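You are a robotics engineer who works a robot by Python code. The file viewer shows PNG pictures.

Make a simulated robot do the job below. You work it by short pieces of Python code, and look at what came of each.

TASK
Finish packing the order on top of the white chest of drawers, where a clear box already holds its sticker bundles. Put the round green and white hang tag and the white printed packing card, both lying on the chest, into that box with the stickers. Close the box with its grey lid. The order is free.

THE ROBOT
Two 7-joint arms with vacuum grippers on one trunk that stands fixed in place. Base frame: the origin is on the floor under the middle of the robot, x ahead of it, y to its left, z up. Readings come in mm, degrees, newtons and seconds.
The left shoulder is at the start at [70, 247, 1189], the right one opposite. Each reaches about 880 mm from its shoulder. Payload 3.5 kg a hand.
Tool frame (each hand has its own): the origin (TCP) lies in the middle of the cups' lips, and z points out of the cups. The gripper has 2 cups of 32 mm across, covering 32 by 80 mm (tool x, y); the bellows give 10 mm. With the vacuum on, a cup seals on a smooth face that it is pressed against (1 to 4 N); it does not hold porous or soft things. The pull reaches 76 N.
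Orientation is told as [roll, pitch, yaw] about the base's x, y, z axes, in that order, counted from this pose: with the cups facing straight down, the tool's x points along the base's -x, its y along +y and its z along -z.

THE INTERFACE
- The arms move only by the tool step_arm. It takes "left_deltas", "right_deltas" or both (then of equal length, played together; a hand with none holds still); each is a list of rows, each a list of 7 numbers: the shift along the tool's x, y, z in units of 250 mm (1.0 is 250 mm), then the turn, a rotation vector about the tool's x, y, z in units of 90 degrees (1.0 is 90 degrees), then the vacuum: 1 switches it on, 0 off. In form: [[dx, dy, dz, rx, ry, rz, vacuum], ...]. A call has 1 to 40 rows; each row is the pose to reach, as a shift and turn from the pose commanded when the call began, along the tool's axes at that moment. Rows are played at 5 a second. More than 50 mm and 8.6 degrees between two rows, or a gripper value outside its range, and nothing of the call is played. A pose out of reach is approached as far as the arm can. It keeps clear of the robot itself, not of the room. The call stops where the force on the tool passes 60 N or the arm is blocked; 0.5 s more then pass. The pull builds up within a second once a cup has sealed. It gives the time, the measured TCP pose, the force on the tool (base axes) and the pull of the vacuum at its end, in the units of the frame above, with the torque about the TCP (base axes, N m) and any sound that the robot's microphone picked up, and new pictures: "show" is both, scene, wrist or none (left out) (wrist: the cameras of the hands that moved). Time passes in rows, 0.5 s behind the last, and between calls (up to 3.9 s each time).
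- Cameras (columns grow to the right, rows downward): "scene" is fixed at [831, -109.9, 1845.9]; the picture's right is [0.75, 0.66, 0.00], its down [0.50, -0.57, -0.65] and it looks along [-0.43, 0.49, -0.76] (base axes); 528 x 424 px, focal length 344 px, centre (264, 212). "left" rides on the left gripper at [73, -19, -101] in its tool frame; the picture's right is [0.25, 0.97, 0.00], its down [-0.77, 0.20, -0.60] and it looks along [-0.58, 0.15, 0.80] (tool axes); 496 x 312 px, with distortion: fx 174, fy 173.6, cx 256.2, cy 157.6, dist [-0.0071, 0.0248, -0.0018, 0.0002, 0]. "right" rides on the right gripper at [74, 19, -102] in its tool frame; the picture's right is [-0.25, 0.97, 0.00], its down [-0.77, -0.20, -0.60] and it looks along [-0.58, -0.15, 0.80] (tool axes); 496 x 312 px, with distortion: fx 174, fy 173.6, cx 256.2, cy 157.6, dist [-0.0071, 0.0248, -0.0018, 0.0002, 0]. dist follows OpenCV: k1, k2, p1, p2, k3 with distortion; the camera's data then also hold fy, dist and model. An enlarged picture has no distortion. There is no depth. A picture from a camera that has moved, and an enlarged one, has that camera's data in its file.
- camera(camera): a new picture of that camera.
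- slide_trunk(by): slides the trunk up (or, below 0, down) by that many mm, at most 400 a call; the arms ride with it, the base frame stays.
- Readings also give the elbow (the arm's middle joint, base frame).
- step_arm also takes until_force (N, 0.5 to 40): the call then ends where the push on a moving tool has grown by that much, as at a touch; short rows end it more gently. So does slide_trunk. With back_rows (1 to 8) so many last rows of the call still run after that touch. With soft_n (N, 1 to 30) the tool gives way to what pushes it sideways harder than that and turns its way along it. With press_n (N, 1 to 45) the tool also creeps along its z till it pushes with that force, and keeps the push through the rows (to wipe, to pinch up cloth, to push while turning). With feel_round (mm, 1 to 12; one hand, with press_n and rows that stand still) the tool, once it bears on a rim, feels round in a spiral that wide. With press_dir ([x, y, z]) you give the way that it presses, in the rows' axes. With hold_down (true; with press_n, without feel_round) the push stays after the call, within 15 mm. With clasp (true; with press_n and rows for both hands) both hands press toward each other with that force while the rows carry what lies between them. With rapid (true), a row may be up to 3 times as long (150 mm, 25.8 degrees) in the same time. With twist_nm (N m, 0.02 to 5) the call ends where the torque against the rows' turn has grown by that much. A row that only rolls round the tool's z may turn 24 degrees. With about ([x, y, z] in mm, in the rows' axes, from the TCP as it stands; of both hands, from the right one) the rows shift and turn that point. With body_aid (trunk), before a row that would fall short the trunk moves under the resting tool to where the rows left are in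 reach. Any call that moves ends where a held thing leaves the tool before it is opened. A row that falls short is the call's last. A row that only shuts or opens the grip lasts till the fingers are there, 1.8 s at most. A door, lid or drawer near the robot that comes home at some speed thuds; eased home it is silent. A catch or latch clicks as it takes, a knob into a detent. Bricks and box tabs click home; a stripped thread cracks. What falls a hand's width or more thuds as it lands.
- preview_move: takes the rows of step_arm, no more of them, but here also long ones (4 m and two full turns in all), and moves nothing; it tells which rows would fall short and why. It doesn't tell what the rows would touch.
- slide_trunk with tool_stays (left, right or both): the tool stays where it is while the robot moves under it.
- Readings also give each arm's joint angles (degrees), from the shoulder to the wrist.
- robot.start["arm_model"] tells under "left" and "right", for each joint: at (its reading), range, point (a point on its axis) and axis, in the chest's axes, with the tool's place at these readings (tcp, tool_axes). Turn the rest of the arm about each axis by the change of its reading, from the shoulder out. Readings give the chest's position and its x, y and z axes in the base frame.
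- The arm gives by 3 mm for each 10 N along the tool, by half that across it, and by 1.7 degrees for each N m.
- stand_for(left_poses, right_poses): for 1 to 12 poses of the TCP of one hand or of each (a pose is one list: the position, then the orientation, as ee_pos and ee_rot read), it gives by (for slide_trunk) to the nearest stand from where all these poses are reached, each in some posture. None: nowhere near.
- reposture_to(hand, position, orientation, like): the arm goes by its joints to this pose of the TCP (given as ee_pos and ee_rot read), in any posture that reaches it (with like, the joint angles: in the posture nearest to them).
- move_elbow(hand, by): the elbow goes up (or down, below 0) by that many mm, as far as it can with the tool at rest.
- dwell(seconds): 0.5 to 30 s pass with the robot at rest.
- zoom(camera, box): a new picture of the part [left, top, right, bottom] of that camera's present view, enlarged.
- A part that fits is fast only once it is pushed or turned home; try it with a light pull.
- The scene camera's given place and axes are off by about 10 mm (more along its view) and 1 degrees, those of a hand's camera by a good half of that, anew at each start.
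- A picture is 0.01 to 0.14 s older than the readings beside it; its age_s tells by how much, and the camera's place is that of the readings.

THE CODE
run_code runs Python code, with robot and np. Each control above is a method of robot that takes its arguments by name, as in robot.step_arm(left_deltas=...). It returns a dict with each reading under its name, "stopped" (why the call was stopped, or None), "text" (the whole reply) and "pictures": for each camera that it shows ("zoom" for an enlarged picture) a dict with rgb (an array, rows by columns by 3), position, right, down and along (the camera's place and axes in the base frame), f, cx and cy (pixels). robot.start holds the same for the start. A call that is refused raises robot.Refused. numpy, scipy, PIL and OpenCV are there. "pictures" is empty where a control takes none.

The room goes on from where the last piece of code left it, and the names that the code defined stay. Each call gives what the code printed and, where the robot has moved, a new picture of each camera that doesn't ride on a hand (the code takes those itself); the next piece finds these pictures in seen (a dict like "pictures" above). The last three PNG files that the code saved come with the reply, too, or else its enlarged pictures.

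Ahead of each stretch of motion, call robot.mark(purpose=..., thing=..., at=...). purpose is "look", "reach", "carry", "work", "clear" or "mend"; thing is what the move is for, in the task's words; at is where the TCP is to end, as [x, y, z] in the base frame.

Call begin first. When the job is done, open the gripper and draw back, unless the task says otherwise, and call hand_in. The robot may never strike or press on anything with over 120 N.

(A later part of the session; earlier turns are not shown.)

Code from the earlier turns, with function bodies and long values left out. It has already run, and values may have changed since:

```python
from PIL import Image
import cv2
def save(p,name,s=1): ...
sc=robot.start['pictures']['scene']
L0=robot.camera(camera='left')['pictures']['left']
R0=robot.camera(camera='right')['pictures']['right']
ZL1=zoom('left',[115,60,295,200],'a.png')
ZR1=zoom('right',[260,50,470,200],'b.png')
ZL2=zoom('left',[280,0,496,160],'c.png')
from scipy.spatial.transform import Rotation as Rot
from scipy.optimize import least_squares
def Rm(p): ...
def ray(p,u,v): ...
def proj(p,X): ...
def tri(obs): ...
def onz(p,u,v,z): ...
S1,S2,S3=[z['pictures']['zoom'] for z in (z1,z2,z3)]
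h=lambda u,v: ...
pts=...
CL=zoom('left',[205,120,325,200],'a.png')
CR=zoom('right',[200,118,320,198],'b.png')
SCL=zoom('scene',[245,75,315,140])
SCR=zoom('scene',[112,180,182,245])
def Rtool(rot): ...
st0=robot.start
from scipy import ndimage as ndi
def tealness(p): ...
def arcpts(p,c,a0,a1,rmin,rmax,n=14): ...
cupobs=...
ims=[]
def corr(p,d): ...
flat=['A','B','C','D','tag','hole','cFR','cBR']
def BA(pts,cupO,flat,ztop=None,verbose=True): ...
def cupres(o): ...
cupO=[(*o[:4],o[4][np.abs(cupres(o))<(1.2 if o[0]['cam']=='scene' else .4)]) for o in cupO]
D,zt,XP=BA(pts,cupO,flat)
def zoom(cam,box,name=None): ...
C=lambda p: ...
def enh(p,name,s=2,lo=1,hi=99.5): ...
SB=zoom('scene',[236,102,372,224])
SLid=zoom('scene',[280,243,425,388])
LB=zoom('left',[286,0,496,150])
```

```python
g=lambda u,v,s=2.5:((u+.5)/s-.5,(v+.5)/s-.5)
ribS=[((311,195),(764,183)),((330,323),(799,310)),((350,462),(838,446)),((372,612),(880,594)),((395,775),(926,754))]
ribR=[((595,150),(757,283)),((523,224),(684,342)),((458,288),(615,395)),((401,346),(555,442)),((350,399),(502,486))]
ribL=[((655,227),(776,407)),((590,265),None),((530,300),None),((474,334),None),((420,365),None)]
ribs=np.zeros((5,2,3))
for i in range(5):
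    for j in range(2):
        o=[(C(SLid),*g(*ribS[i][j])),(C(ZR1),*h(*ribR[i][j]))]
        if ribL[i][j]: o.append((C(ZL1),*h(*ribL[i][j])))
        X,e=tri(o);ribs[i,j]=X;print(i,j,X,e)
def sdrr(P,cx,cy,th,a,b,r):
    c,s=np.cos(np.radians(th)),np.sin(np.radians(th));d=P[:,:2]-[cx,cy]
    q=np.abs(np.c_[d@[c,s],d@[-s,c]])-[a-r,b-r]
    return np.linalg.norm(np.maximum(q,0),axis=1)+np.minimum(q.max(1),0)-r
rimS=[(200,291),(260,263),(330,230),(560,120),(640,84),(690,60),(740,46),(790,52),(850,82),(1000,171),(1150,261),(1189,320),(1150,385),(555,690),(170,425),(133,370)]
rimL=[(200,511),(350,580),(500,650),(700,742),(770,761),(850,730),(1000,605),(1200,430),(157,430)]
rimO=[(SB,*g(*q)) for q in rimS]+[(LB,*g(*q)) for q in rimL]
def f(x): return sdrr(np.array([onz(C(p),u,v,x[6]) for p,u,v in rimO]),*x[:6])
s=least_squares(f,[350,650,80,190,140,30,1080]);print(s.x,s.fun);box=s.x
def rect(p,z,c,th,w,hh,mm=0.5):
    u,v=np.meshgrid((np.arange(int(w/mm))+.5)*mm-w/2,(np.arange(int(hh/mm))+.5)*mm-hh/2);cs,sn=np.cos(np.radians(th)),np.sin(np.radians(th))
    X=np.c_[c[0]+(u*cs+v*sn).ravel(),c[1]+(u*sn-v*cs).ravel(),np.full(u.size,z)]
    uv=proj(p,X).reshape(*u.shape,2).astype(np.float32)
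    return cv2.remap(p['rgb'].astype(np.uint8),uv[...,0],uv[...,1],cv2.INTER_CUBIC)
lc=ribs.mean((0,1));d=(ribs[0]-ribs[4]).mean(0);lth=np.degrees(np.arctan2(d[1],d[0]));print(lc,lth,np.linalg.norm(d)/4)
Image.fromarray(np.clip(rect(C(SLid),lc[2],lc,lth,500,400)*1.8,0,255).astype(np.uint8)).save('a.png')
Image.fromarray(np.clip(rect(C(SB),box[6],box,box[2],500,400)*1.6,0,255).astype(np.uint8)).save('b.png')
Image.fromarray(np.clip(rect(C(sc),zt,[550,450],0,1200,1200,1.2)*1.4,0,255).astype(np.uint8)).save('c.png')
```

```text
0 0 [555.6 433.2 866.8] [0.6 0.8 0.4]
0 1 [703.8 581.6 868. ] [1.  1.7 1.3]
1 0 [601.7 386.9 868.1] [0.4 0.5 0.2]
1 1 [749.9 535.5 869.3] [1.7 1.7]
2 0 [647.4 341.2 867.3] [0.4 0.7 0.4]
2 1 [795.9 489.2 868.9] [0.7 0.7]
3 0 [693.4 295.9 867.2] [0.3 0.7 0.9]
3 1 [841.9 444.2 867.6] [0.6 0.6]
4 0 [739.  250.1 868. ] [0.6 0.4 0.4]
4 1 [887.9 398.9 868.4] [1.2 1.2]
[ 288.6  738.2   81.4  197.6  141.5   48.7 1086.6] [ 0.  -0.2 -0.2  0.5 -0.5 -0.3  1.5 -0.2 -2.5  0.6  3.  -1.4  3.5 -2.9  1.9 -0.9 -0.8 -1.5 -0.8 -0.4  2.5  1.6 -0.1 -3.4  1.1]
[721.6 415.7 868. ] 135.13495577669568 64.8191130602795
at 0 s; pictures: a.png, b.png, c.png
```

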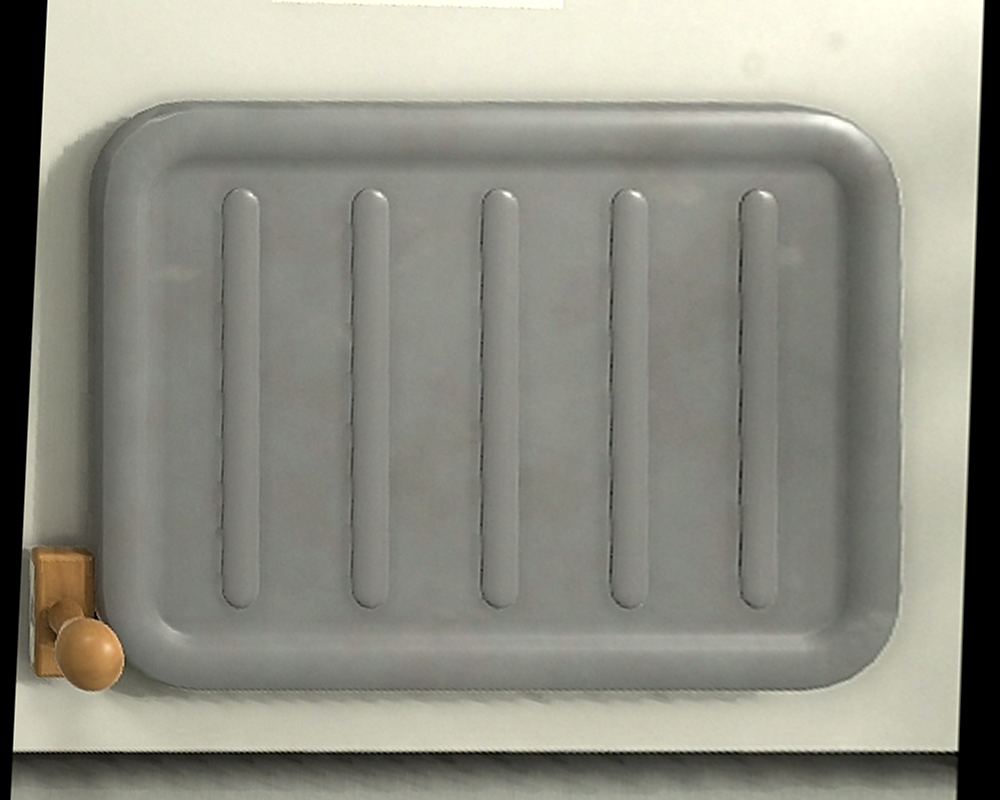

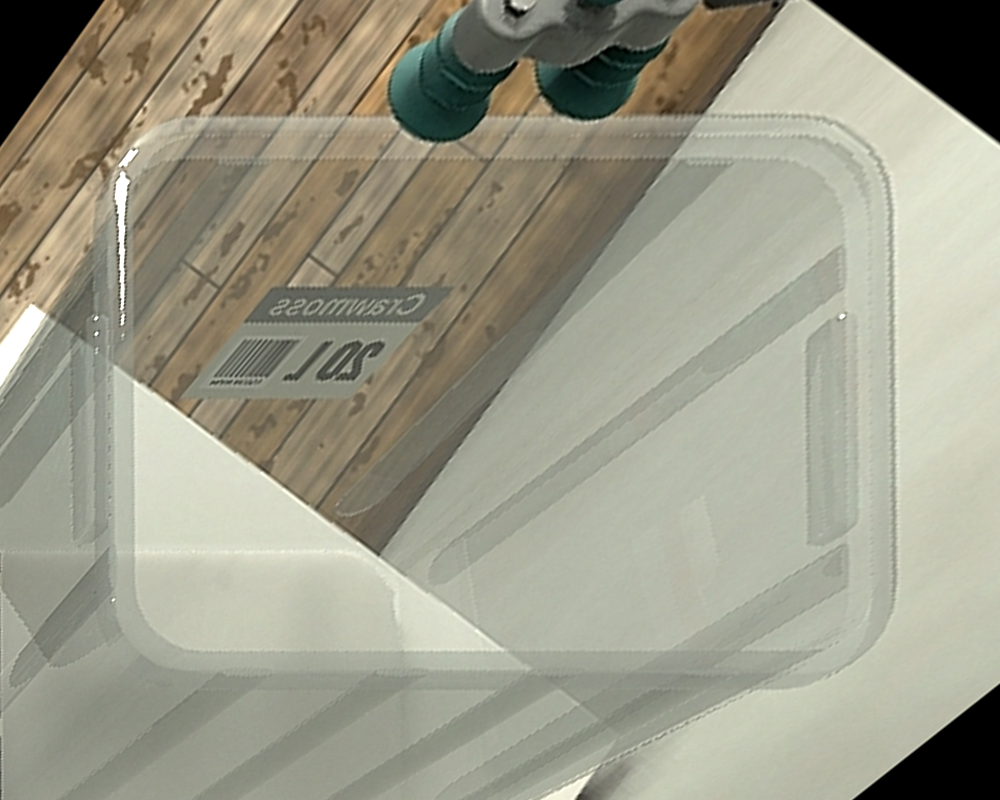

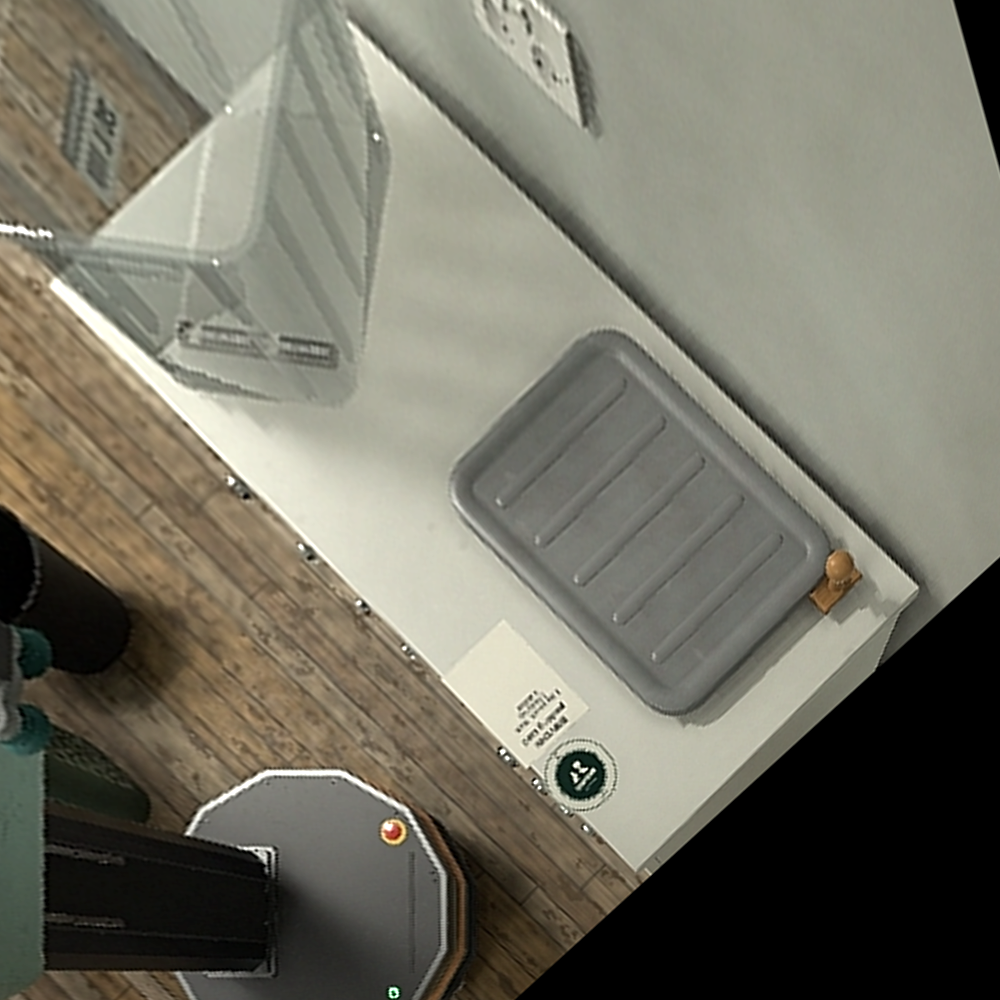

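```python
AM=st0['arm_model']['left']
def fk(q,chest=(1,-.5,1188.3),M=AM):
    R=np.eye(3);t=np.array(chest,float);P=[]
    for i in range(7):
        p=np.array(M['point'][i]);a=np.array(M['axis'][i]);a=a/np.linalg.norm(a)
        P.append(R@p+t);Ri=Rot.from_rotvec(a*np.radians(q[i]-M['at'][i])).as_matrix()
        t=t+R@(p-Ri@p);R=R@Ri
    return np.array(P),R@np.array(M['tcp'])+t,R@np.array(M['tool_axes']).T
cur=st0
def rows_for(poses,vac,st=None):
    st=st or cur;P=np.array(st['left_ee_pos']);R=Rtool(st['left_ee_rot']);out=[]
    for i,(p,rot) in enumerate(poses):
        v=vac[i] if hasattr(vac,'__len__') else vac
        out.append([*map(float,R.T@(np.array(p)-P)/250),*map(float,Rot.from_matrix(R.T@Rtool(rot)).as_rotvec(degrees=True)/90),v])
    return out
bu=np.array([np.cos(np.radians(box[2])),np.sin(np.radians(box[2]))]);bv=np.array([-bu[1],bu[0]])
for nm,ps in {'tag':[[649,119,845,0,0,0]],'card':[[570,217,845,0,0,44]],'lid':[[722,416,862,0,0,45]],'lidup':[[700,416,1000,0,0,45]],'in':[[*(box[:2]+bu*70),855,0,0,81],[*(box[:2]-bu*30),855,0,0,81]],'on':[[*box[:2],1090,0,0,-8.6],[*box[:2],1160,0,0,-8.6]]}.items():
    print(nm,robot.stand_for(left_poses=[[float(a) for a in p] for p in ps])['text'])
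r=robot.preview_move(left_deltas=rows_for([([649,119,950],[0,0,0]),([649,119,846],[0,0,0]),([500,350,1160],[0,0,30]),([298,805,1160],[0,0,81]),([298,805,856],[0,0,81])],0));print(r)
# stickers, socket, tag size
for a,b in (((584,929),(251,346)),((548,950),(226,335))):
    X,e=tri([(C(SB),*g(*a)),(C(LB),*g(*b))]);print('sticker',X,e,(X[:2]-box[:2])@bu,(X[:2]-box[:2])@bv)
print('socket',tri([(C(sc),*h(790,374)),(C(L0),*h(672,362))]))
GL=zoom('scene',[225,0,325,135]);enh(GL,'a.png')
Image.fromarray(np.clip(rect(C(S3),zt,XP['tag'],0,160,160,0.2)*1.8,0,255).astype(np.uint8)).save('b.png')
Image.fromarray(np.clip(rect(C(LB),zt+3,box,box[2],500,400)*1.5,0,255).astype(np.uint8)).save('c.png')
```

```text
tag by: -100.0
card by: 0.0
lid by: None
lidup by: 0.0
in by: -100.0
on by: 0.0
{'stopped': None, 'text': 'every row is in reach', 'every row is in reach': '', 'pictures': {}}
sticker [360.6 627.6 860. ] [0.7 0.7] -98.67767106937406 -87.68280147499696
sticker [357.7 608.7 860.2] [2.6 2.6] -117.82464161742718 -87.61637305580476
socket (array([ 634.8,  784.1, 1057.6]), array([0.6, 0.6]))
at 0 s; pictures: scene, a.png, b.png, c.png
```

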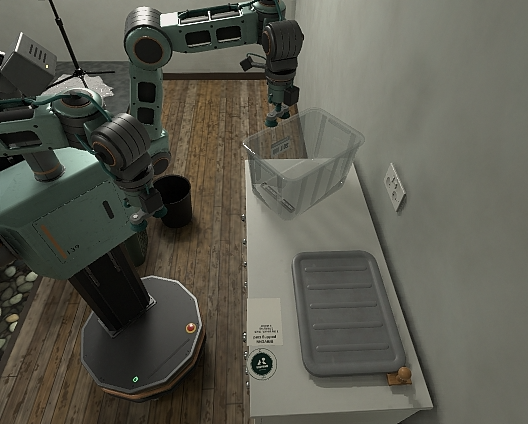

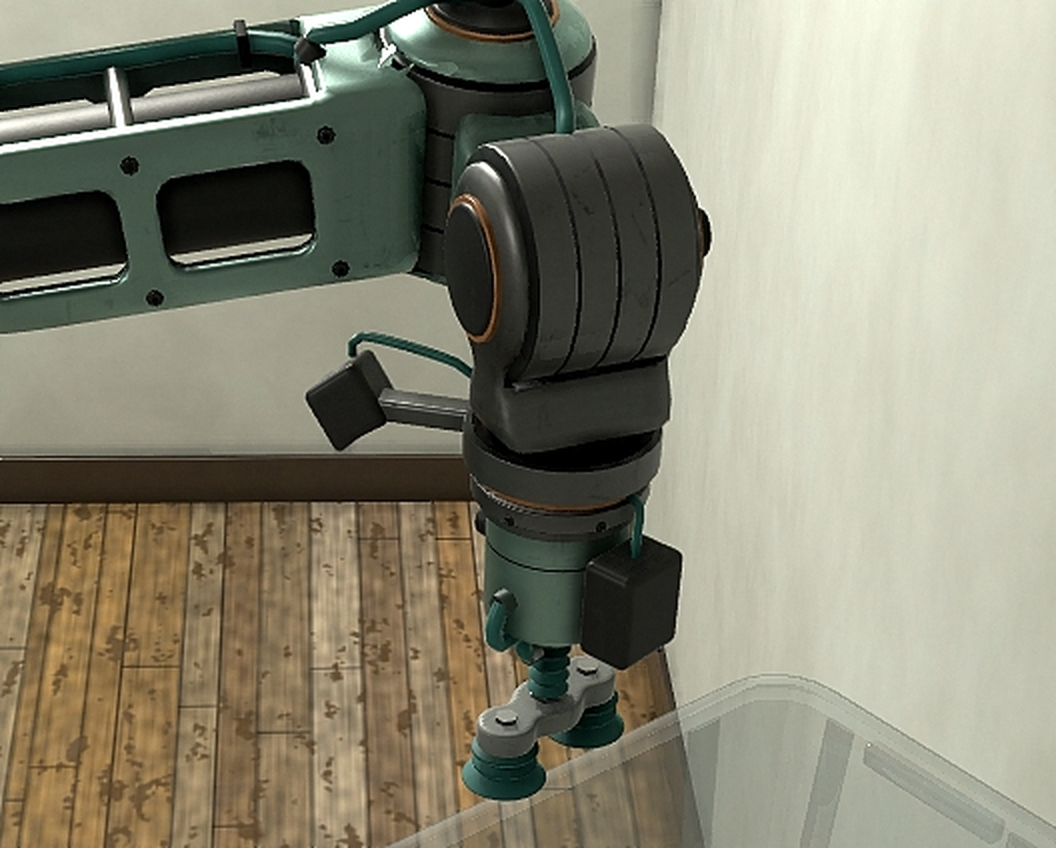

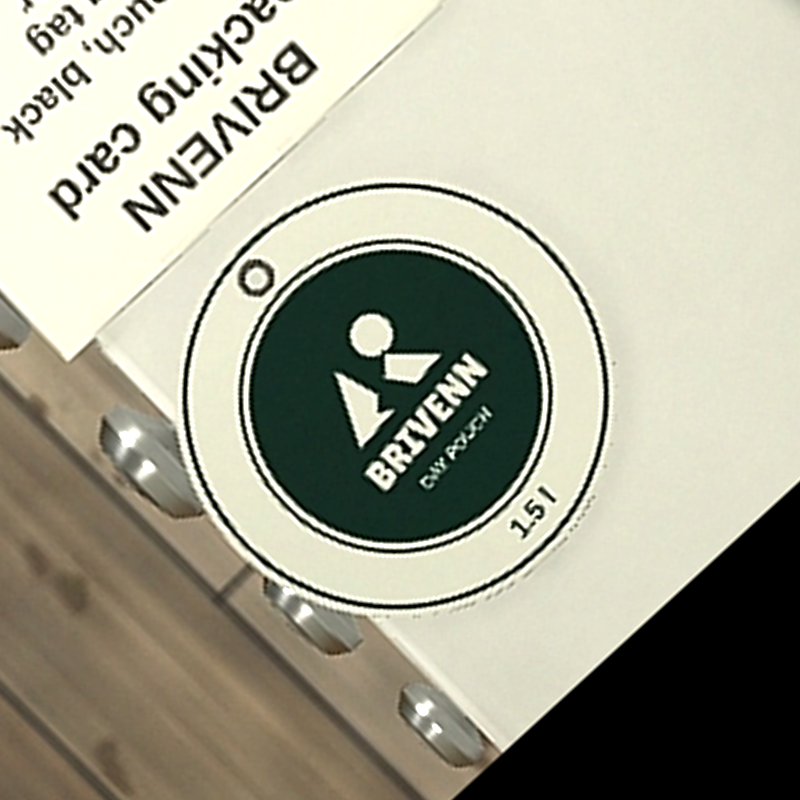

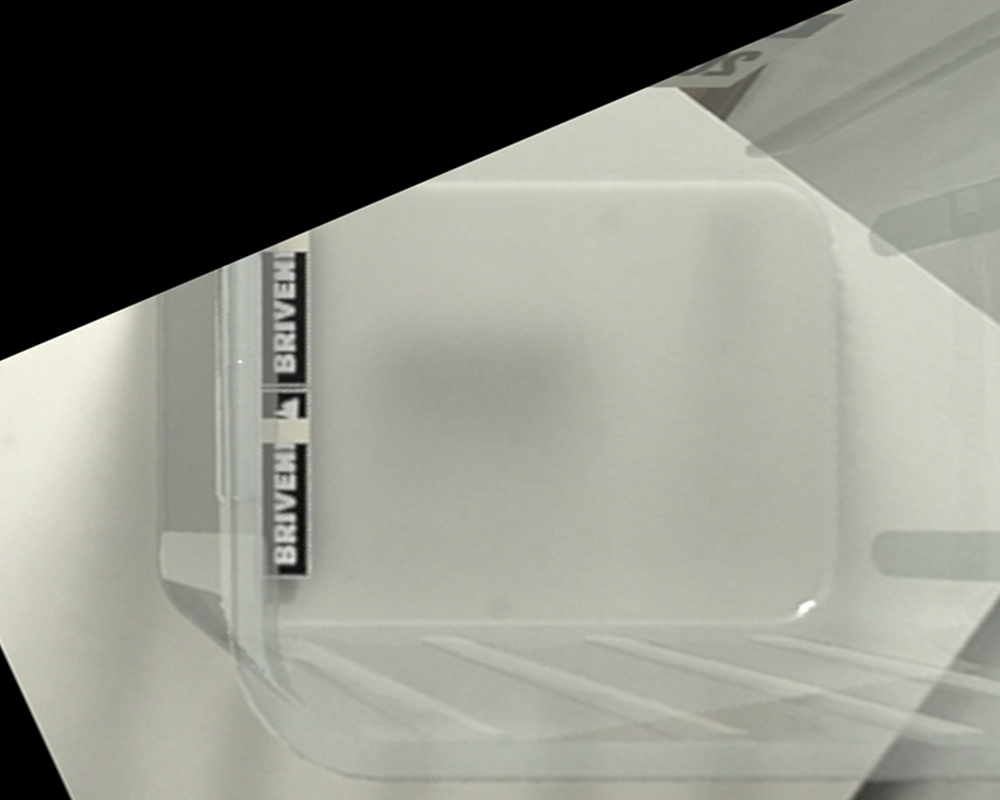

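```python
rng=np.array(AM['range'])
def ik(p,rot,q0,cz=1188.3,w=0.02):
    Rt=Rtool(rot)
    def f(q):
        P,t,R=fk(q,(1,-.5,cz));return np.r_[t-p,Rot.from_matrix(R.T@Rt).as_rotvec(degrees=True)*10,(q-q0)*w]
    s=least_squares(f,np.clip(q0,rng[:,0]+.1,rng[:,1]-.1),bounds=(rng[:,0],rng[:,1]));return s.x,np.linalg.norm(s.fun[:6])
q0=np.array([100,10,0,50,0,-70,0.])
lu=np.array([np.cos(np.radians(lth)),np.sin(np.radians(lth))]);lv=np.array([-lu[1],lu[0]])
for du,dv in ((0,0),(0,10),(0,20),(32,0)):
    p=np.r_[lc[:2]+lu*du+lv*dv,862]
    print(du,dv,p,robot.stand_for(left_poses=[[*map(float,p),0,0,45]])['text'])
    for cz in (1188,1140,1090,1050): print('  ',cz,*ik(p,[0,0,45],q0,cz))
    print('  ',robot.preview_move(left_deltas=rows_for([([600,400,1100],[0,0,30]),(p,[0,0,45])],0))['text'])
for nm,p,y in (('tag',[649,119,846],0),('card',[570,217,846],44),('far',[*(box[:2]+bu*80),853],81),('mid',[*(box[:2]-bu*25),853],81),('farup',[*(box[:2]+bu*80),1140],81),('on',[*box[:2],1095],-8.6),('onup',[*box[:2],1160],-8.6)):
    for cz in (1188,1090):
        q,e=ik(np.array(p),[0,0,y],q0,cz);print(nm,cz,q,round(e,1),fk(q,(1,-.5,cz))[0][3:6].ravel())
```

```text
0 0 [721.6 415.7 862. ] by: None
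   1188 [ 91.3  14.4   4.1  26.2  10.4 -64.7  21.3] 0.01252537772747931
   1140 [ 99.   14.5   3.1  33.4  12.4 -64.8  19.9] 0.004720709532895476
   1090 [105.   14.2   1.6  36.8  13.5 -67.2  19.2] 0.002631888441265304
   1050 [108.8  13.8   0.3  37.5  14.  -70.3  18.8] 0.0023598167530616636
   every row is in reach
0 10 [714.6 408.6 862. ] by: None
   1188 [ 95.   14.4   4.7  34.   12.  -60.3  20.6] 0.004324263395760185
   1140 [101.9  14.5   3.4  39.5  13.2 -61.4  19.9] 0.001445130957739778
   1090 [107.7  14.1   2.   42.3  14.2 -64.2  19.3] 0.0009927156043094169
   1050 [111.5  13.6   0.8  42.9  14.8 -67.4  18.9] 0.0010219225156147956
   every row is in reach
0 20 [707.5 401.5 862. ] by: -100.0
   1188 [ 97.7  14.4   4.9  39.9  12.6 -57.   20.7] 0.0014993263377043404
   1140 [104.3  14.4   3.6  44.6  13.6 -58.6  20.3] 0.0015978525992748674
   1090 [110.   14.    2.3  47.1  14.5 -61.6  19.7] 0.0021205129214696976
   1050 [113.8  13.5   1.1  47.6  15.2 -64.9  19.2] 0.002182722339437643
   every row is in reach
32 0 [699.  438.2 862. ] by: -100.0
   1188 [ 97.5  17.6   3.8  39.1  11.3 -57.6  18.5] 0.0016259061274423922
   1140 [104.2  17.4   2.2  44.   12.3 -59.1  18. ] 0.0012934839866099118
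   1090 [110.   17.    0.5  46.5  13.3 -62.1  17.4] 0.0018599504688983526
   1050 [113.8  16.4  -0.8  47.   14.  -65.3  16.9] 0.0019475125211498151
   every row is in reach
tag 1188 [108.  -10.1   8.   66.8   6.  -40.8   8.1] 0.0 [ 414.3  179.4 1267.2  598.7  126.2 1094.8  648.9  119.  1036. ]
tag 1090 [120.   -9.1   9.9  72.4   5.9 -47.1   8.5] 0.0 [ 391.   184.1 1239.4  592.7  127.4 1088.9  648.9  119.  1036. ]
card 1188 [116.5   4.6  12.4  92.3  14.4 -24.2  39.5] 0.0 [ 403.5  267.8 1320.3  538.2  214.6 1106.8  570.   217.  1036. ]
card 1090 [129.5   5.   12.6  97.1  15.3 -32.4  40. ] 0.0 [ 365.3  270.4 1293.3  528.4  214.1 1101.6  570.   217.  1036. ]
far 1188 [127.   64.4 -31.1  58.8   4.3 -46.2   9.6] 0.0 [ 198.5  575.2 1251.   282.5  764.1 1096.7  300.5  817.3 1043. ]
far 1090 [144.9  56.7 -46.3  64.5   5.3 -52.1   9.1] 0.0 [ 190.3  557.  1222.8  281.4  759.  1090.7  300.5  817.3 1043. ]
mid 1188 [136.   51.  -47.4  89.5  -8.6 -27.4  20.4] 0.0 [ 229.7  538.1 1322.5  267.3  682.3 1112.   284.9  713.4 1043. ]
mid 1090 [150.   42.5 -56.6  94.1  -6.8 -35.6  19. ] 0.0 [ 208.7  506.3 1294.7  263.5  673.5 1106.1  284.9  713.4 1043. ]
farup 1188 [157.8  44.9 -53.3  58.2  16.5 -72.3   0.4] 0.0 [ 177.1  516.  1398.9  288.4  744.3 1353.7  300.5  817.3 1330. ]
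farup 1090 [156.5  42.4 -56.4  44.4  16.5 -88.2  -1.3] 0.0 [ 185.1  505.8 1309.3  290.   740.3 1332.5  300.5  817.2 1330. ]
on 1188 [152.5  31.8 -71.3  84.8 -29.1 -53.6 -58. ] 0.0 [ 212.9  459.1 1439.1  247.8  690.8 1331.1  288.5  738.2 1285. ]
on 1090 [160.4  28.2 -72.2  77.3 -29.  -67.7 -55.6] 0.0 [ 180.6  440.8 1370.4  239.4  685.7 1314.4  288.5  738.2 1285. ]
onup 1188 [158.   29.1 -72.2  80.5 -28.7 -62.8 -56.7] 0.0 [ 191.4  445.4 1460.7  242.4  686.8 1385.6  288.5  738.2 1350. ]
onup 1090 [164.8  27.9 -71.   68.9 -30.4 -78.5 -51.8] 0.0 [ 159.7  439.1 1378.9  233.   686.1 1365.5  288.5  738.2 1350. ]
at 0 s; pictures: scene
```

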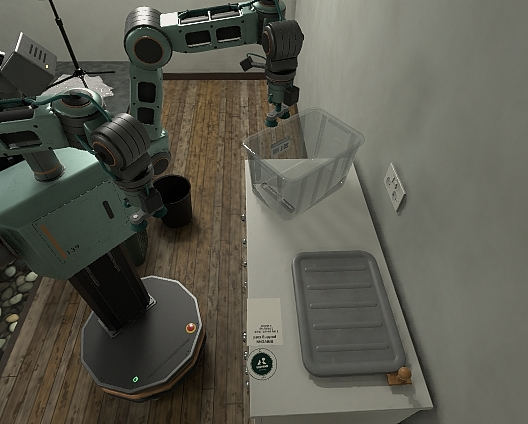

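```python
from scipy.interpolate import BSpline
def path(way,st=None,vmax=44,wmax=7.5,ramp=3,deg=2):
    # way: control points [x,y,z,r,p,y]; smooth B-spline from present pose, eased in and out
    st=st or cur;W=np.array([[*st['left_ee_pos'],*st['left_ee_rot']]]+[list(w) for w in way],float)
    k=min(deg,len(W)-1);kn=np.r_[np.zeros(k),np.linspace(0,1,len(W)-k+1),np.ones(k)]
    Q=BSpline(kn,W,k)(np.linspace(0,1,2000));d=np.diff(Q,axis=0)
    s=np.r_[0,np.cumsum(np.maximum(np.linalg.norm(d[:,:3],axis=1)/vmax,np.linalg.norm(d[:,3:],axis=1)/wmax))]
    n=1
    while True:
        i=np.arange(n);v=np.minimum(1,np.minimum((i+1)/(ramp+.5),(n-i-.4)/(ramp+.5)))
        if v.sum()>=s[-1]: break
        n+=1
    t=np.cumsum(v)/v.sum()*s[-1]
    O=np.array([np.interp(t,s,Q[:,j]) for j in range(6)]).T
    return [(o[:3],o[3:]) for o in O]
def rep(r):
    print({k:r[k] for k in r if k.startswith('left') or k in('stopped','time_s','chest position') or k not in st0})
def go(poses,vac,**kw):
    global cur
    r=robot.step_arm(left_deltas=rows_for(poses,vac),**kw);cur=r;rep(r);return r
tag=XP['tag'][:2]+[-0.8,0.8]
ps=path([[*tag,1000,0,0,0],[*tag,890,0,0,0]]);print(len(ps),robot.preview_move(left_deltas=rows_for(ps,0))['text'])
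robot.mark(purpose='reach',thing='round green and white hang tag',at=[float(tag[0]),float(tag[1]),850])
r=go(ps,0)
T1=zoom('left',[130,20,400,220],'a.png');T1s=zoom('scene',[215,290,315,410],'b.png');stT1=cur
```

```text
18 every row is in reach
{'stopped': None, 'time_s': 4.0, 'left_ee_pos': [647.8, 120.7, 889.1], 'left_ee_rot': [0.0, 0.1, 0.0], 'left_wrist_force': [0.4, 0.6, 0.2], 'left_torque': [-0.01, -0.01, 0.02], 'left_pull': 0.1, 'left_joint angles': [113.7, -14.6, -2.6, 69.8, -11.3, -42.8, 20.1], 'left_elbow': [397.1, 158.0, 1298.3], "left joints allow a turn about the tool's z of": [0.0, -220.0], 'chest position': [1.1, -0.7, 1188.0]}
at 4 s; pictures: scene, a.png, b.png
```

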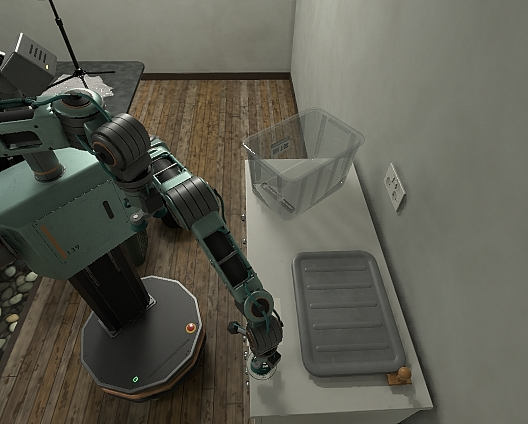

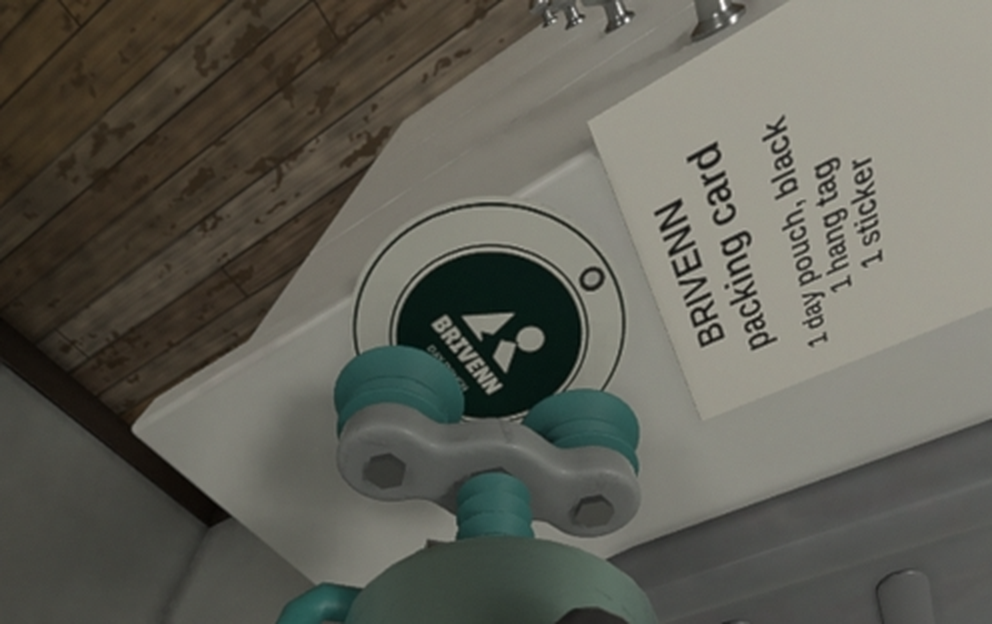

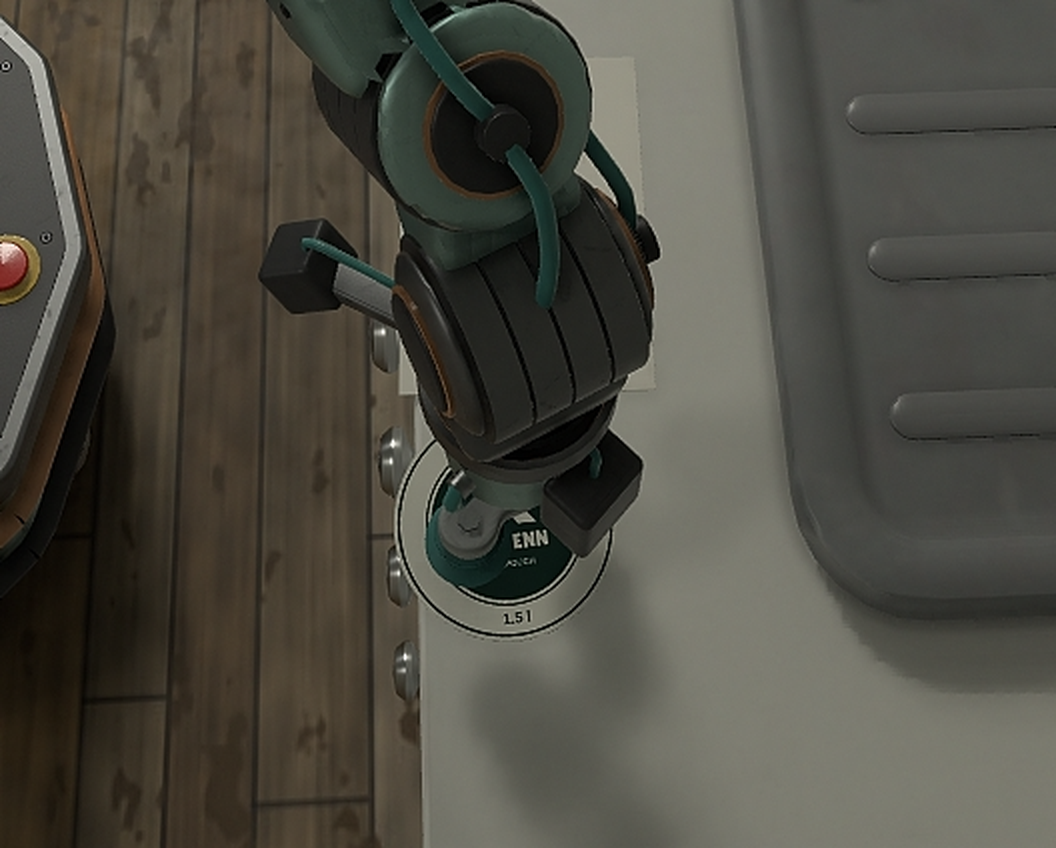

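```python
pts['C'].append((T1,*h(702,420)));pts['D'].append((T1,*h(588,121)));pts['hole'].append((T1,*h(592,278.5)))
D,zt,XP=BA(pts,cupO,flat)
ring=[(354,328),(490,203),(625,322),(393,238),(585,238)]
Y=np.array([onz(C(T1),*h(*q),zt) for q in ring])
s=least_squares(lambda x:np.linalg.norm(Y[:,:2]-x[:2],axis=1)-x[2],[648,120,42]);print(s.x,s.fun)
im=np.clip(rect(C(T1),zt,cur['left_ee_pos'],0,160,160,0.2)*1.5,0,255).astype(np.uint8);cv2.circle(im,(400,400),212,(255,0,0),1)
Image.fromarray(im).save('a.png')
SB2=zoom('scene',[236,102,372,224]);enh(SB2,'b.png',2.5)
```

```text
{'scene': array([  3.86,   2.86, -15.73,   0.38,   0.1 ,  -1.59]), 'left': array([ -5.29,   2.49, -15.37,   0.39,  -0.55,  -0.09]), 'right': array([-2.44,  1.86, -7.71, -0.24,  0.2 , -0.08])} 850.7969150398438 16.32109495225227 [3.   2.   1.   0.13 0.2  0.09 0.33 0.3  0.59 0.11 0.13 0.13 0.22 0.27 0.58 0.09 0.07 0.15 1.84 0.13]
A [478.9 232.8 850.8] [0.8 1.1 2. ] [ 0.6 -0.  -0.4 -0.1 -0.1 -0.3]
B [554.5 304.4 850.8] [1.  1.2 2. ] [-0.2  0.3 -0.1  0.2  0.3 -0.3]
C [656.9 197.7 850.6] [0.9 1.1 1.6] [-0.5 -0.2  0.1  0.3  0.5  0.5 -0.1 -0.1]
D [581.7 125.7 851.3] [0.5 0.6 2. ] [ 0.7  0.4 -0.2 -0.8 -0.8 -1.   0.1  0.2]
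tag [647.2 117.5 850.8] [1.1 1.  2. ] [-1.   0.   0.6  0.9]
hole [618.9 141.8 850.9] [0.8 0.7 1.9] [ 0.1  0.1  0.3 -0.3 -0.5  0.5  0.1 -0.1]
cFR [712.    4.5 850.7] [1.4 1.2 2.1] [ 0.4 -0.1 -0.2 -0.1]
cBR [1049.5  340.6  850.5] [2.2 1.8 2.1] [-0.1 -0.1 -0.4 -0.1  0.4  0.4]
knob [948.8 337.8 913.1] [1.7 1.6 2.2] [ 0.  -0.1  0.2 -0.2 -0.1  0.3]
[0.15, 0.2, 0.17, 0.31, 0.2, 0.12, 0.23, 0.18]
[646.7 118.4  42. ] [-0.2 -0.1  0.2  0.4 -0.2]
at 4 s; pictures: a.png, b.png
```

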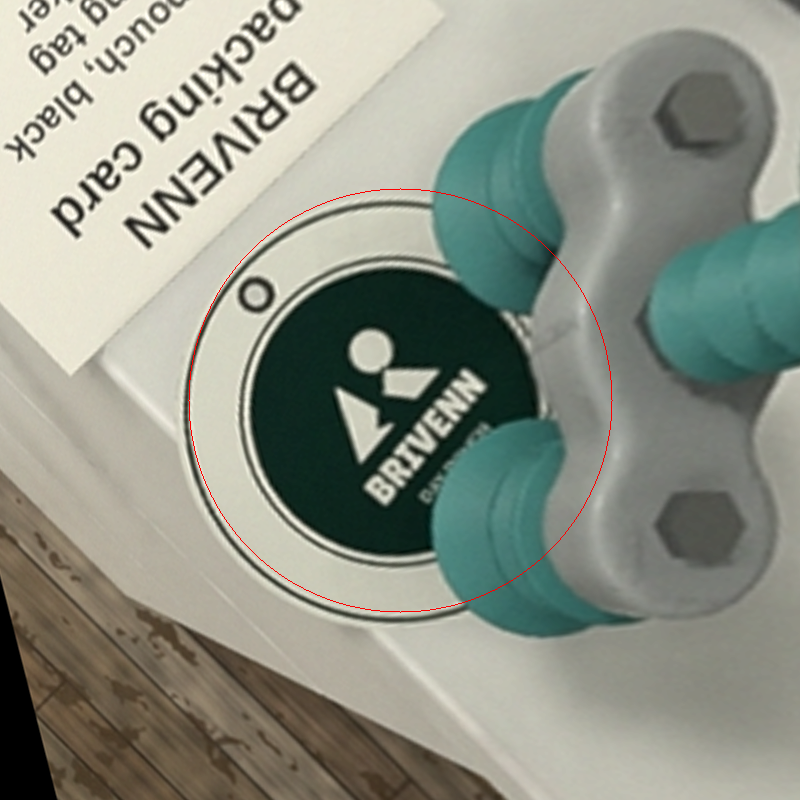

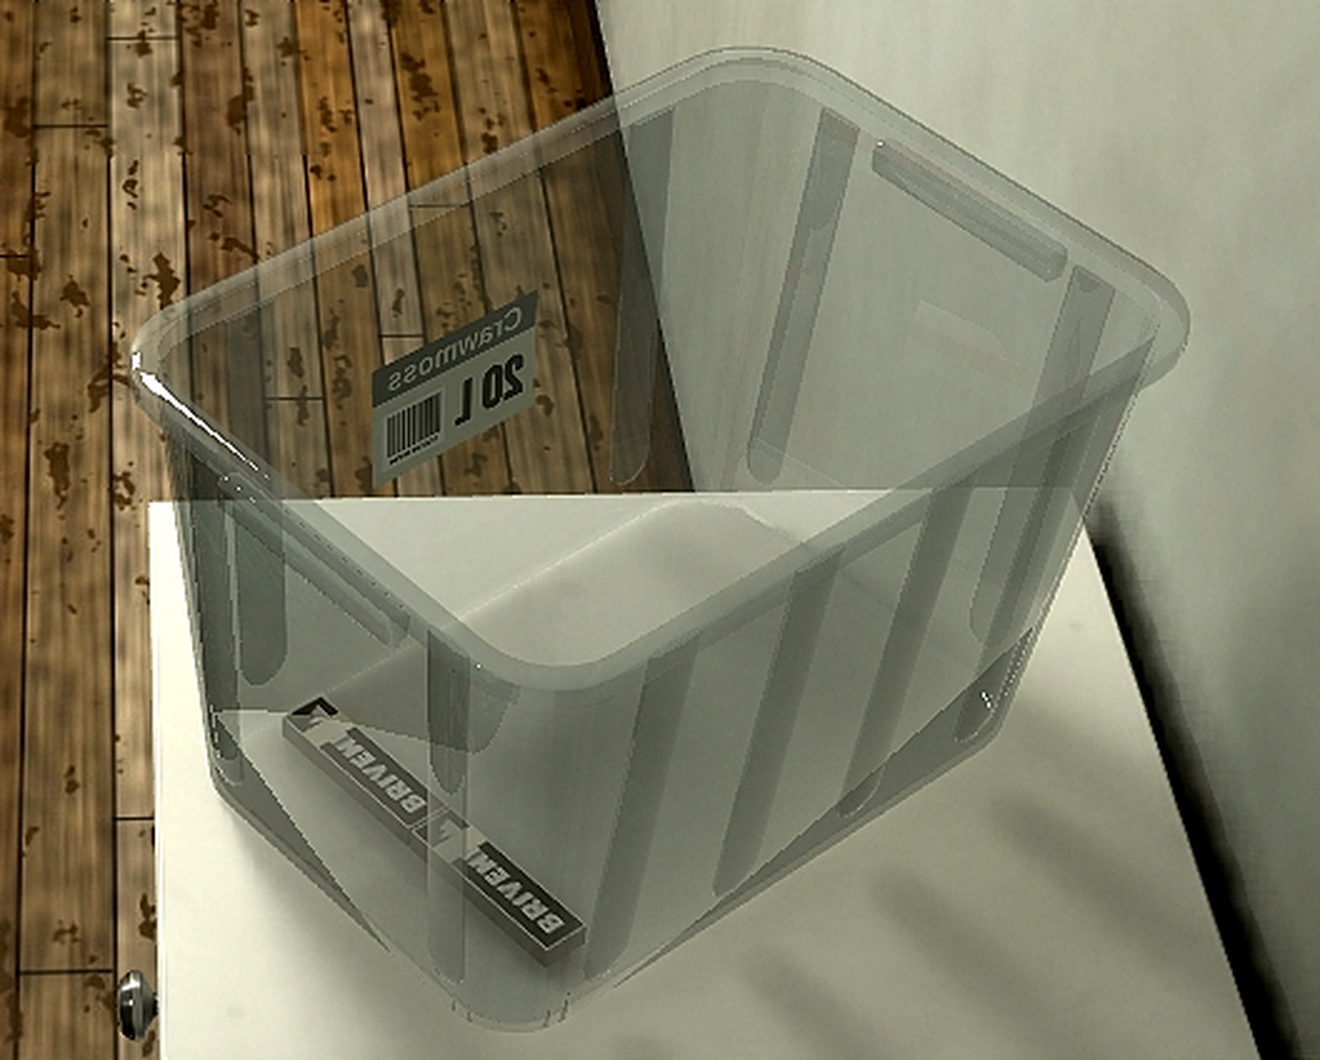

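```python
tag=np.array([646.7,118.4])
ps=[([*tag,z],[0,0,0]) for z in (880,870,862,857,853,850,847,844,841,838)]
r=go(ps,1,until_force=5);print(r['text'])
T2=zoom('left',[160,70,360,220],'a.png')
```

```text
{'stopped': "stopped in row 9 (left hand): the force on the tool changed by as much as was asked; the commanded pose now lies on the row's line, as far along as the tool got", 'time_s': 6.7, 'left_ee_pos': [646.9, 118.1, 850.1], 'left_ee_rot': [0.0, 0.0, 0.0], 'left_wrist_force': [-0.1, -0.6, 0.1], 'left_torque': [0.0, 0.02, 0.0], 'left_pull': 8.2, 'left_joint angles': [108.8, -13.8, -0.4, 67.2, -6.3, -40.9, 17.1], 'left_elbow': [410.1, 159.6, 1271.5], "left joints allow a turn about the tool's z of": [210.0, -220.0], 'chest position': [1.1, -0.7, 1188.6], 'stopped in row 9 (left hand)': "the force on the tool changed by as much as was asked; the commanded pose now lies on the row's line, as far along as the tool got"}
time_s: 6.7
left_ee_pos: [646.9, 118.1, 850.1]
left_ee_rot: [0.0, 0.0, 0.0]
left_wrist_force: [-0.1, -0.6, 0.1]
left_torque: [0.0, 0.02, 0.0]
left_pull: 8.2
left_joint angles: [108.8, -13.8, -0.4, 67.2, -6.3, -40.9, 17.1]
left_elbow: [410.1, 159.6, 1271.5]
right_ee_pos: [383.9, 61.6, 1320.5]
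right_ee_rot: [0.0, 0.0, 0.1]
right_wrist_force: [-0.7, -0.7, 0.4]
right_torque: [-0.01, -0.03, -0.01]
right_pull: 0.0
right_joint angles: [166.5, -7.9, 56.8, 83.3, 44.1, -79.9, 13.2]
right_elbow: [169.0, -171.1, 1524.8]
left joints allow a turn about the tool's z of: [210.0, -220.0]
trunk travel left (down, up): [-685.0, 155.0]
chest position: [1.1, -0.7, 1188.6]
chest axes: [[1.0, 0.0001, -0.0001], [-0.0001, 1.0, 0.0], [0.0001, 0.0, 1.0]]
stopped in row 9 (left hand): the force on the tool changed by as much as was asked; the commanded pose now lies on the row's line, as far along as the tool got
at 7 s; pictures: scene, a.png
```

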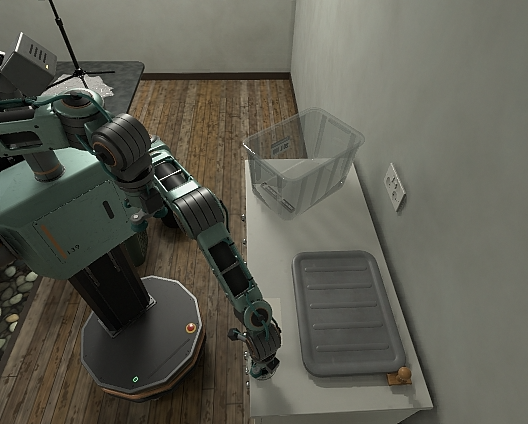

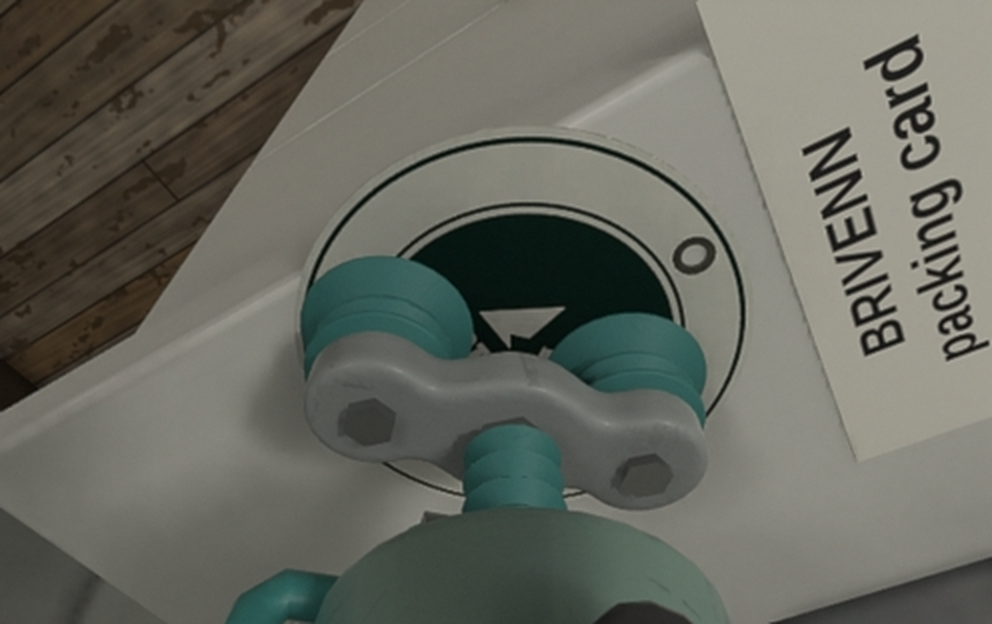

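```python
def rep(r):
    print({k:r[k] for k in r if k.startswith('left_') or k in('stopped','time_s','chest position') or (k not in st0 and not k.startswith(('left j','stopped')))})
cur=robot.dwell(seconds=0.5);rep(cur)
T2=zoom('left',[160,70,360,220],'a.png')
im=np.clip(rect(C(T2),zt,cur['left_ee_pos'],0,160,160,0.2)*1.5,0,255).astype(np.uint8);cv2.circle(im,(400,400),212,(255,0,0),1)
Image.fromarray(im).save('b.png')
print(onz(C(T2),*h(694,256),zt),XP['hole'],onz(C(T2),*h(857,461),zt),XP['C'])
```

```text
{'stopped': None, 'time_s': 7.2, 'left_ee_pos': [646.8, 118.1, 850.1], 'left_ee_rot': [0.0, 0.1, 0.0], 'left_wrist_force': [-0.5, -0.4, 0.7], 'left_mean force': [-0.16, -0.19, 0.14], 'left_torque': [0.02, -0.02, 0.03], 'left_pull': 7.7, 'left_joint angles': [108.7, -13.8, -0.4, 67.2, -6.3, -40.9, 17.1], 'left_elbow': [410.1, 159.6, 1271.5], 'right_mean force': [0.08, 0.28, -0.54], 'chest position': [1.0, -0.7, 1188.7]}
[618.1 142.7 850.8] [618.9 141.8 850.9] [655.5 198.1 850.8] [656.9 197.7 850.6]
at 7 s; pictures: scene, a.png, b.png
```

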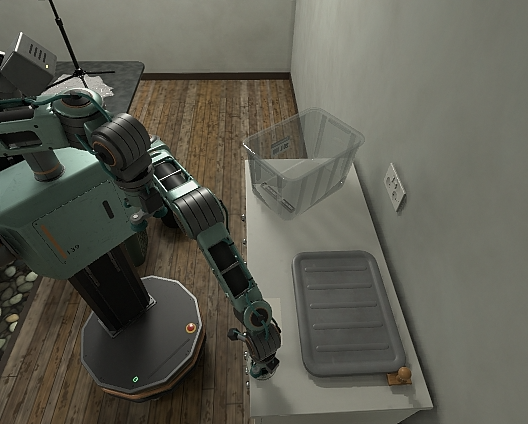

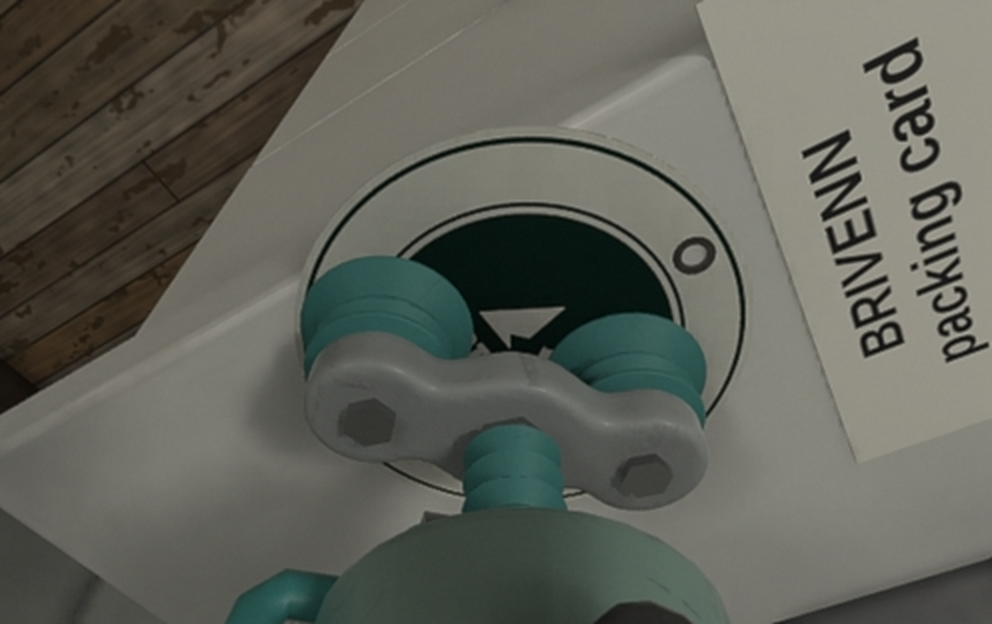

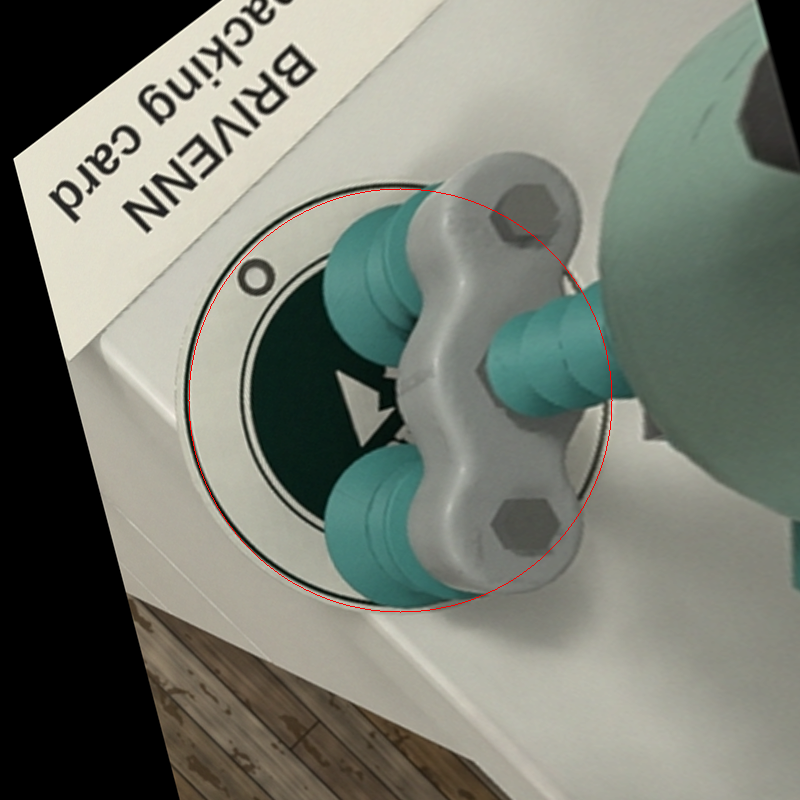

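```python
stT2=cur
s=least_squares(f,box);box=s.x;print(box)
bu=np.array([np.cos(np.radians(box[2])),np.sin(np.radians(box[2]))]);bv=np.array([-bu[1],bu[0]])
tagP=box[:2]+bu*82
robot.mark(purpose='carry',thing='round green and white hang tag',at=[float(tagP[0]),float(tagP[1]),854])
r=go([([*tag,z],[0,0,0]) for z in (855,866,882,900)],1)
T3=zoom('left',[160,70,360,220],'a.png')
```

```text
[ 287.2  736.2   81.3  196.5  142.1   48.2 1087.8]
{'stopped': None, 'time_s': 8.5, 'left_ee_pos': [646.6, 118.2, 900.1], 'left_ee_rot': [0.0, -0.1, -0.1], 'left_wrist_force': [-0.4, 0.1, -0.3], 'left_torque': [-0.01, -0.01, 0.01], 'left_pull': 8.2, 'left_joint angles': [115.3, -13.5, 0.7, 71.0, -7.0, -43.4, 17.3], 'left_elbow': [396.3, 162.0, 1308.4], 'chest position': [0.8, -0.7, 1188.7]}
at 8 s; pictures: scene, a.png
```

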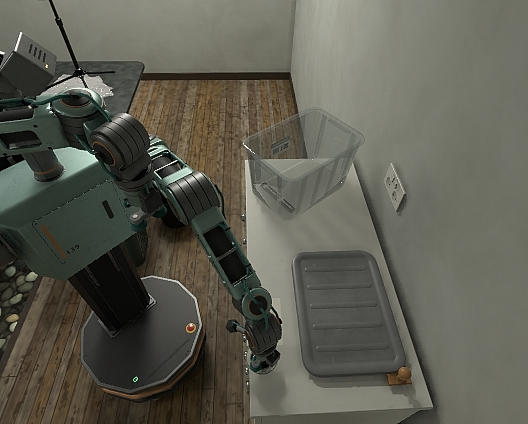

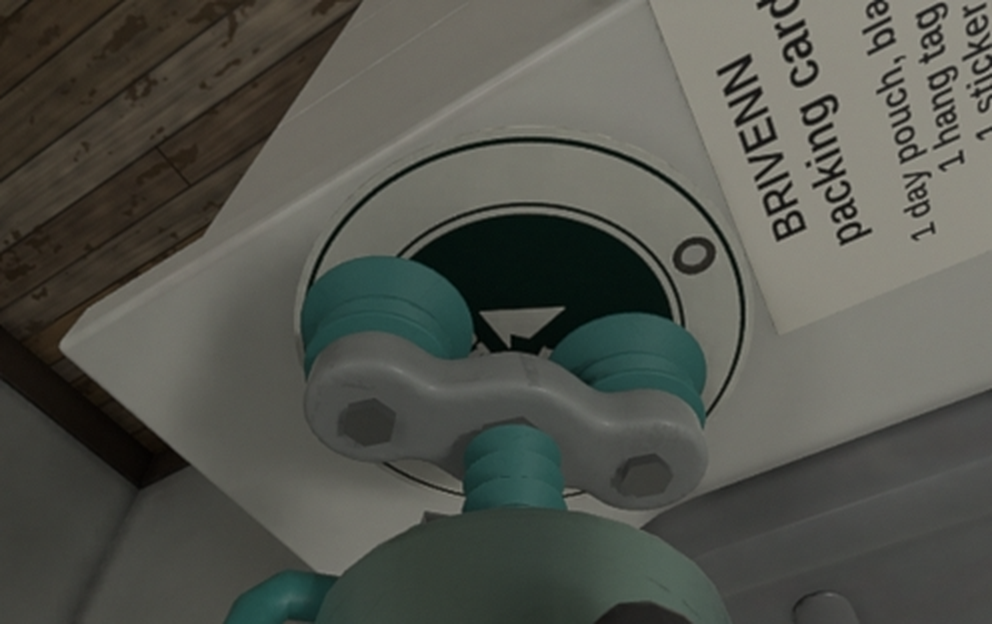

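```python
by=float(box[2])
ps=path([[615,200,1080,0,0,15],[480,480,1180,0,0,45],[*(tagP-bu*20),1175,0,0,by],[*tagP,1135,0,0,by]])
P=np.array([p for p,_ in ps]);cl=sdrr(P,*box[:6]);print(len(ps),P[cl<130,2].min(),robot.preview_move(left_deltas=rows_for(ps,1))['text'])
assert P[cl<130,2].min()>1125
r=go(ps,1)
B1=robot.camera(camera='left')['pictures']['left'];B1['cam']='left';enh(B1,'a.png',2.5);stB1=cur
SB3=zoom('scene',[236,70,372,224]);enh(SB3,'b.png',2.5)
```

```text
24 1135.0 every row is in reach
{'stopped': None, 'time_s': 13.8, 'left_ee_pos': [298.1, 816.6, 1136.2], 'left_ee_rot': [0.1, -0.1, 81.1], 'left_wrist_force': [0.6, -0.4, -0.5], 'left_torque': [-0.01, -0.01, 0.01], 'left_pull': 8.3, 'left_joint angles': [157.6, 44.2, -57.3, 60.4, 4.9, -71.0, 9.3], 'left_elbow': [177.7, 515.5, 1400.6], 'chest position': [1.0, -0.5, 1188.7]}
at 14 s; pictures: scene, a.png, b.png
```

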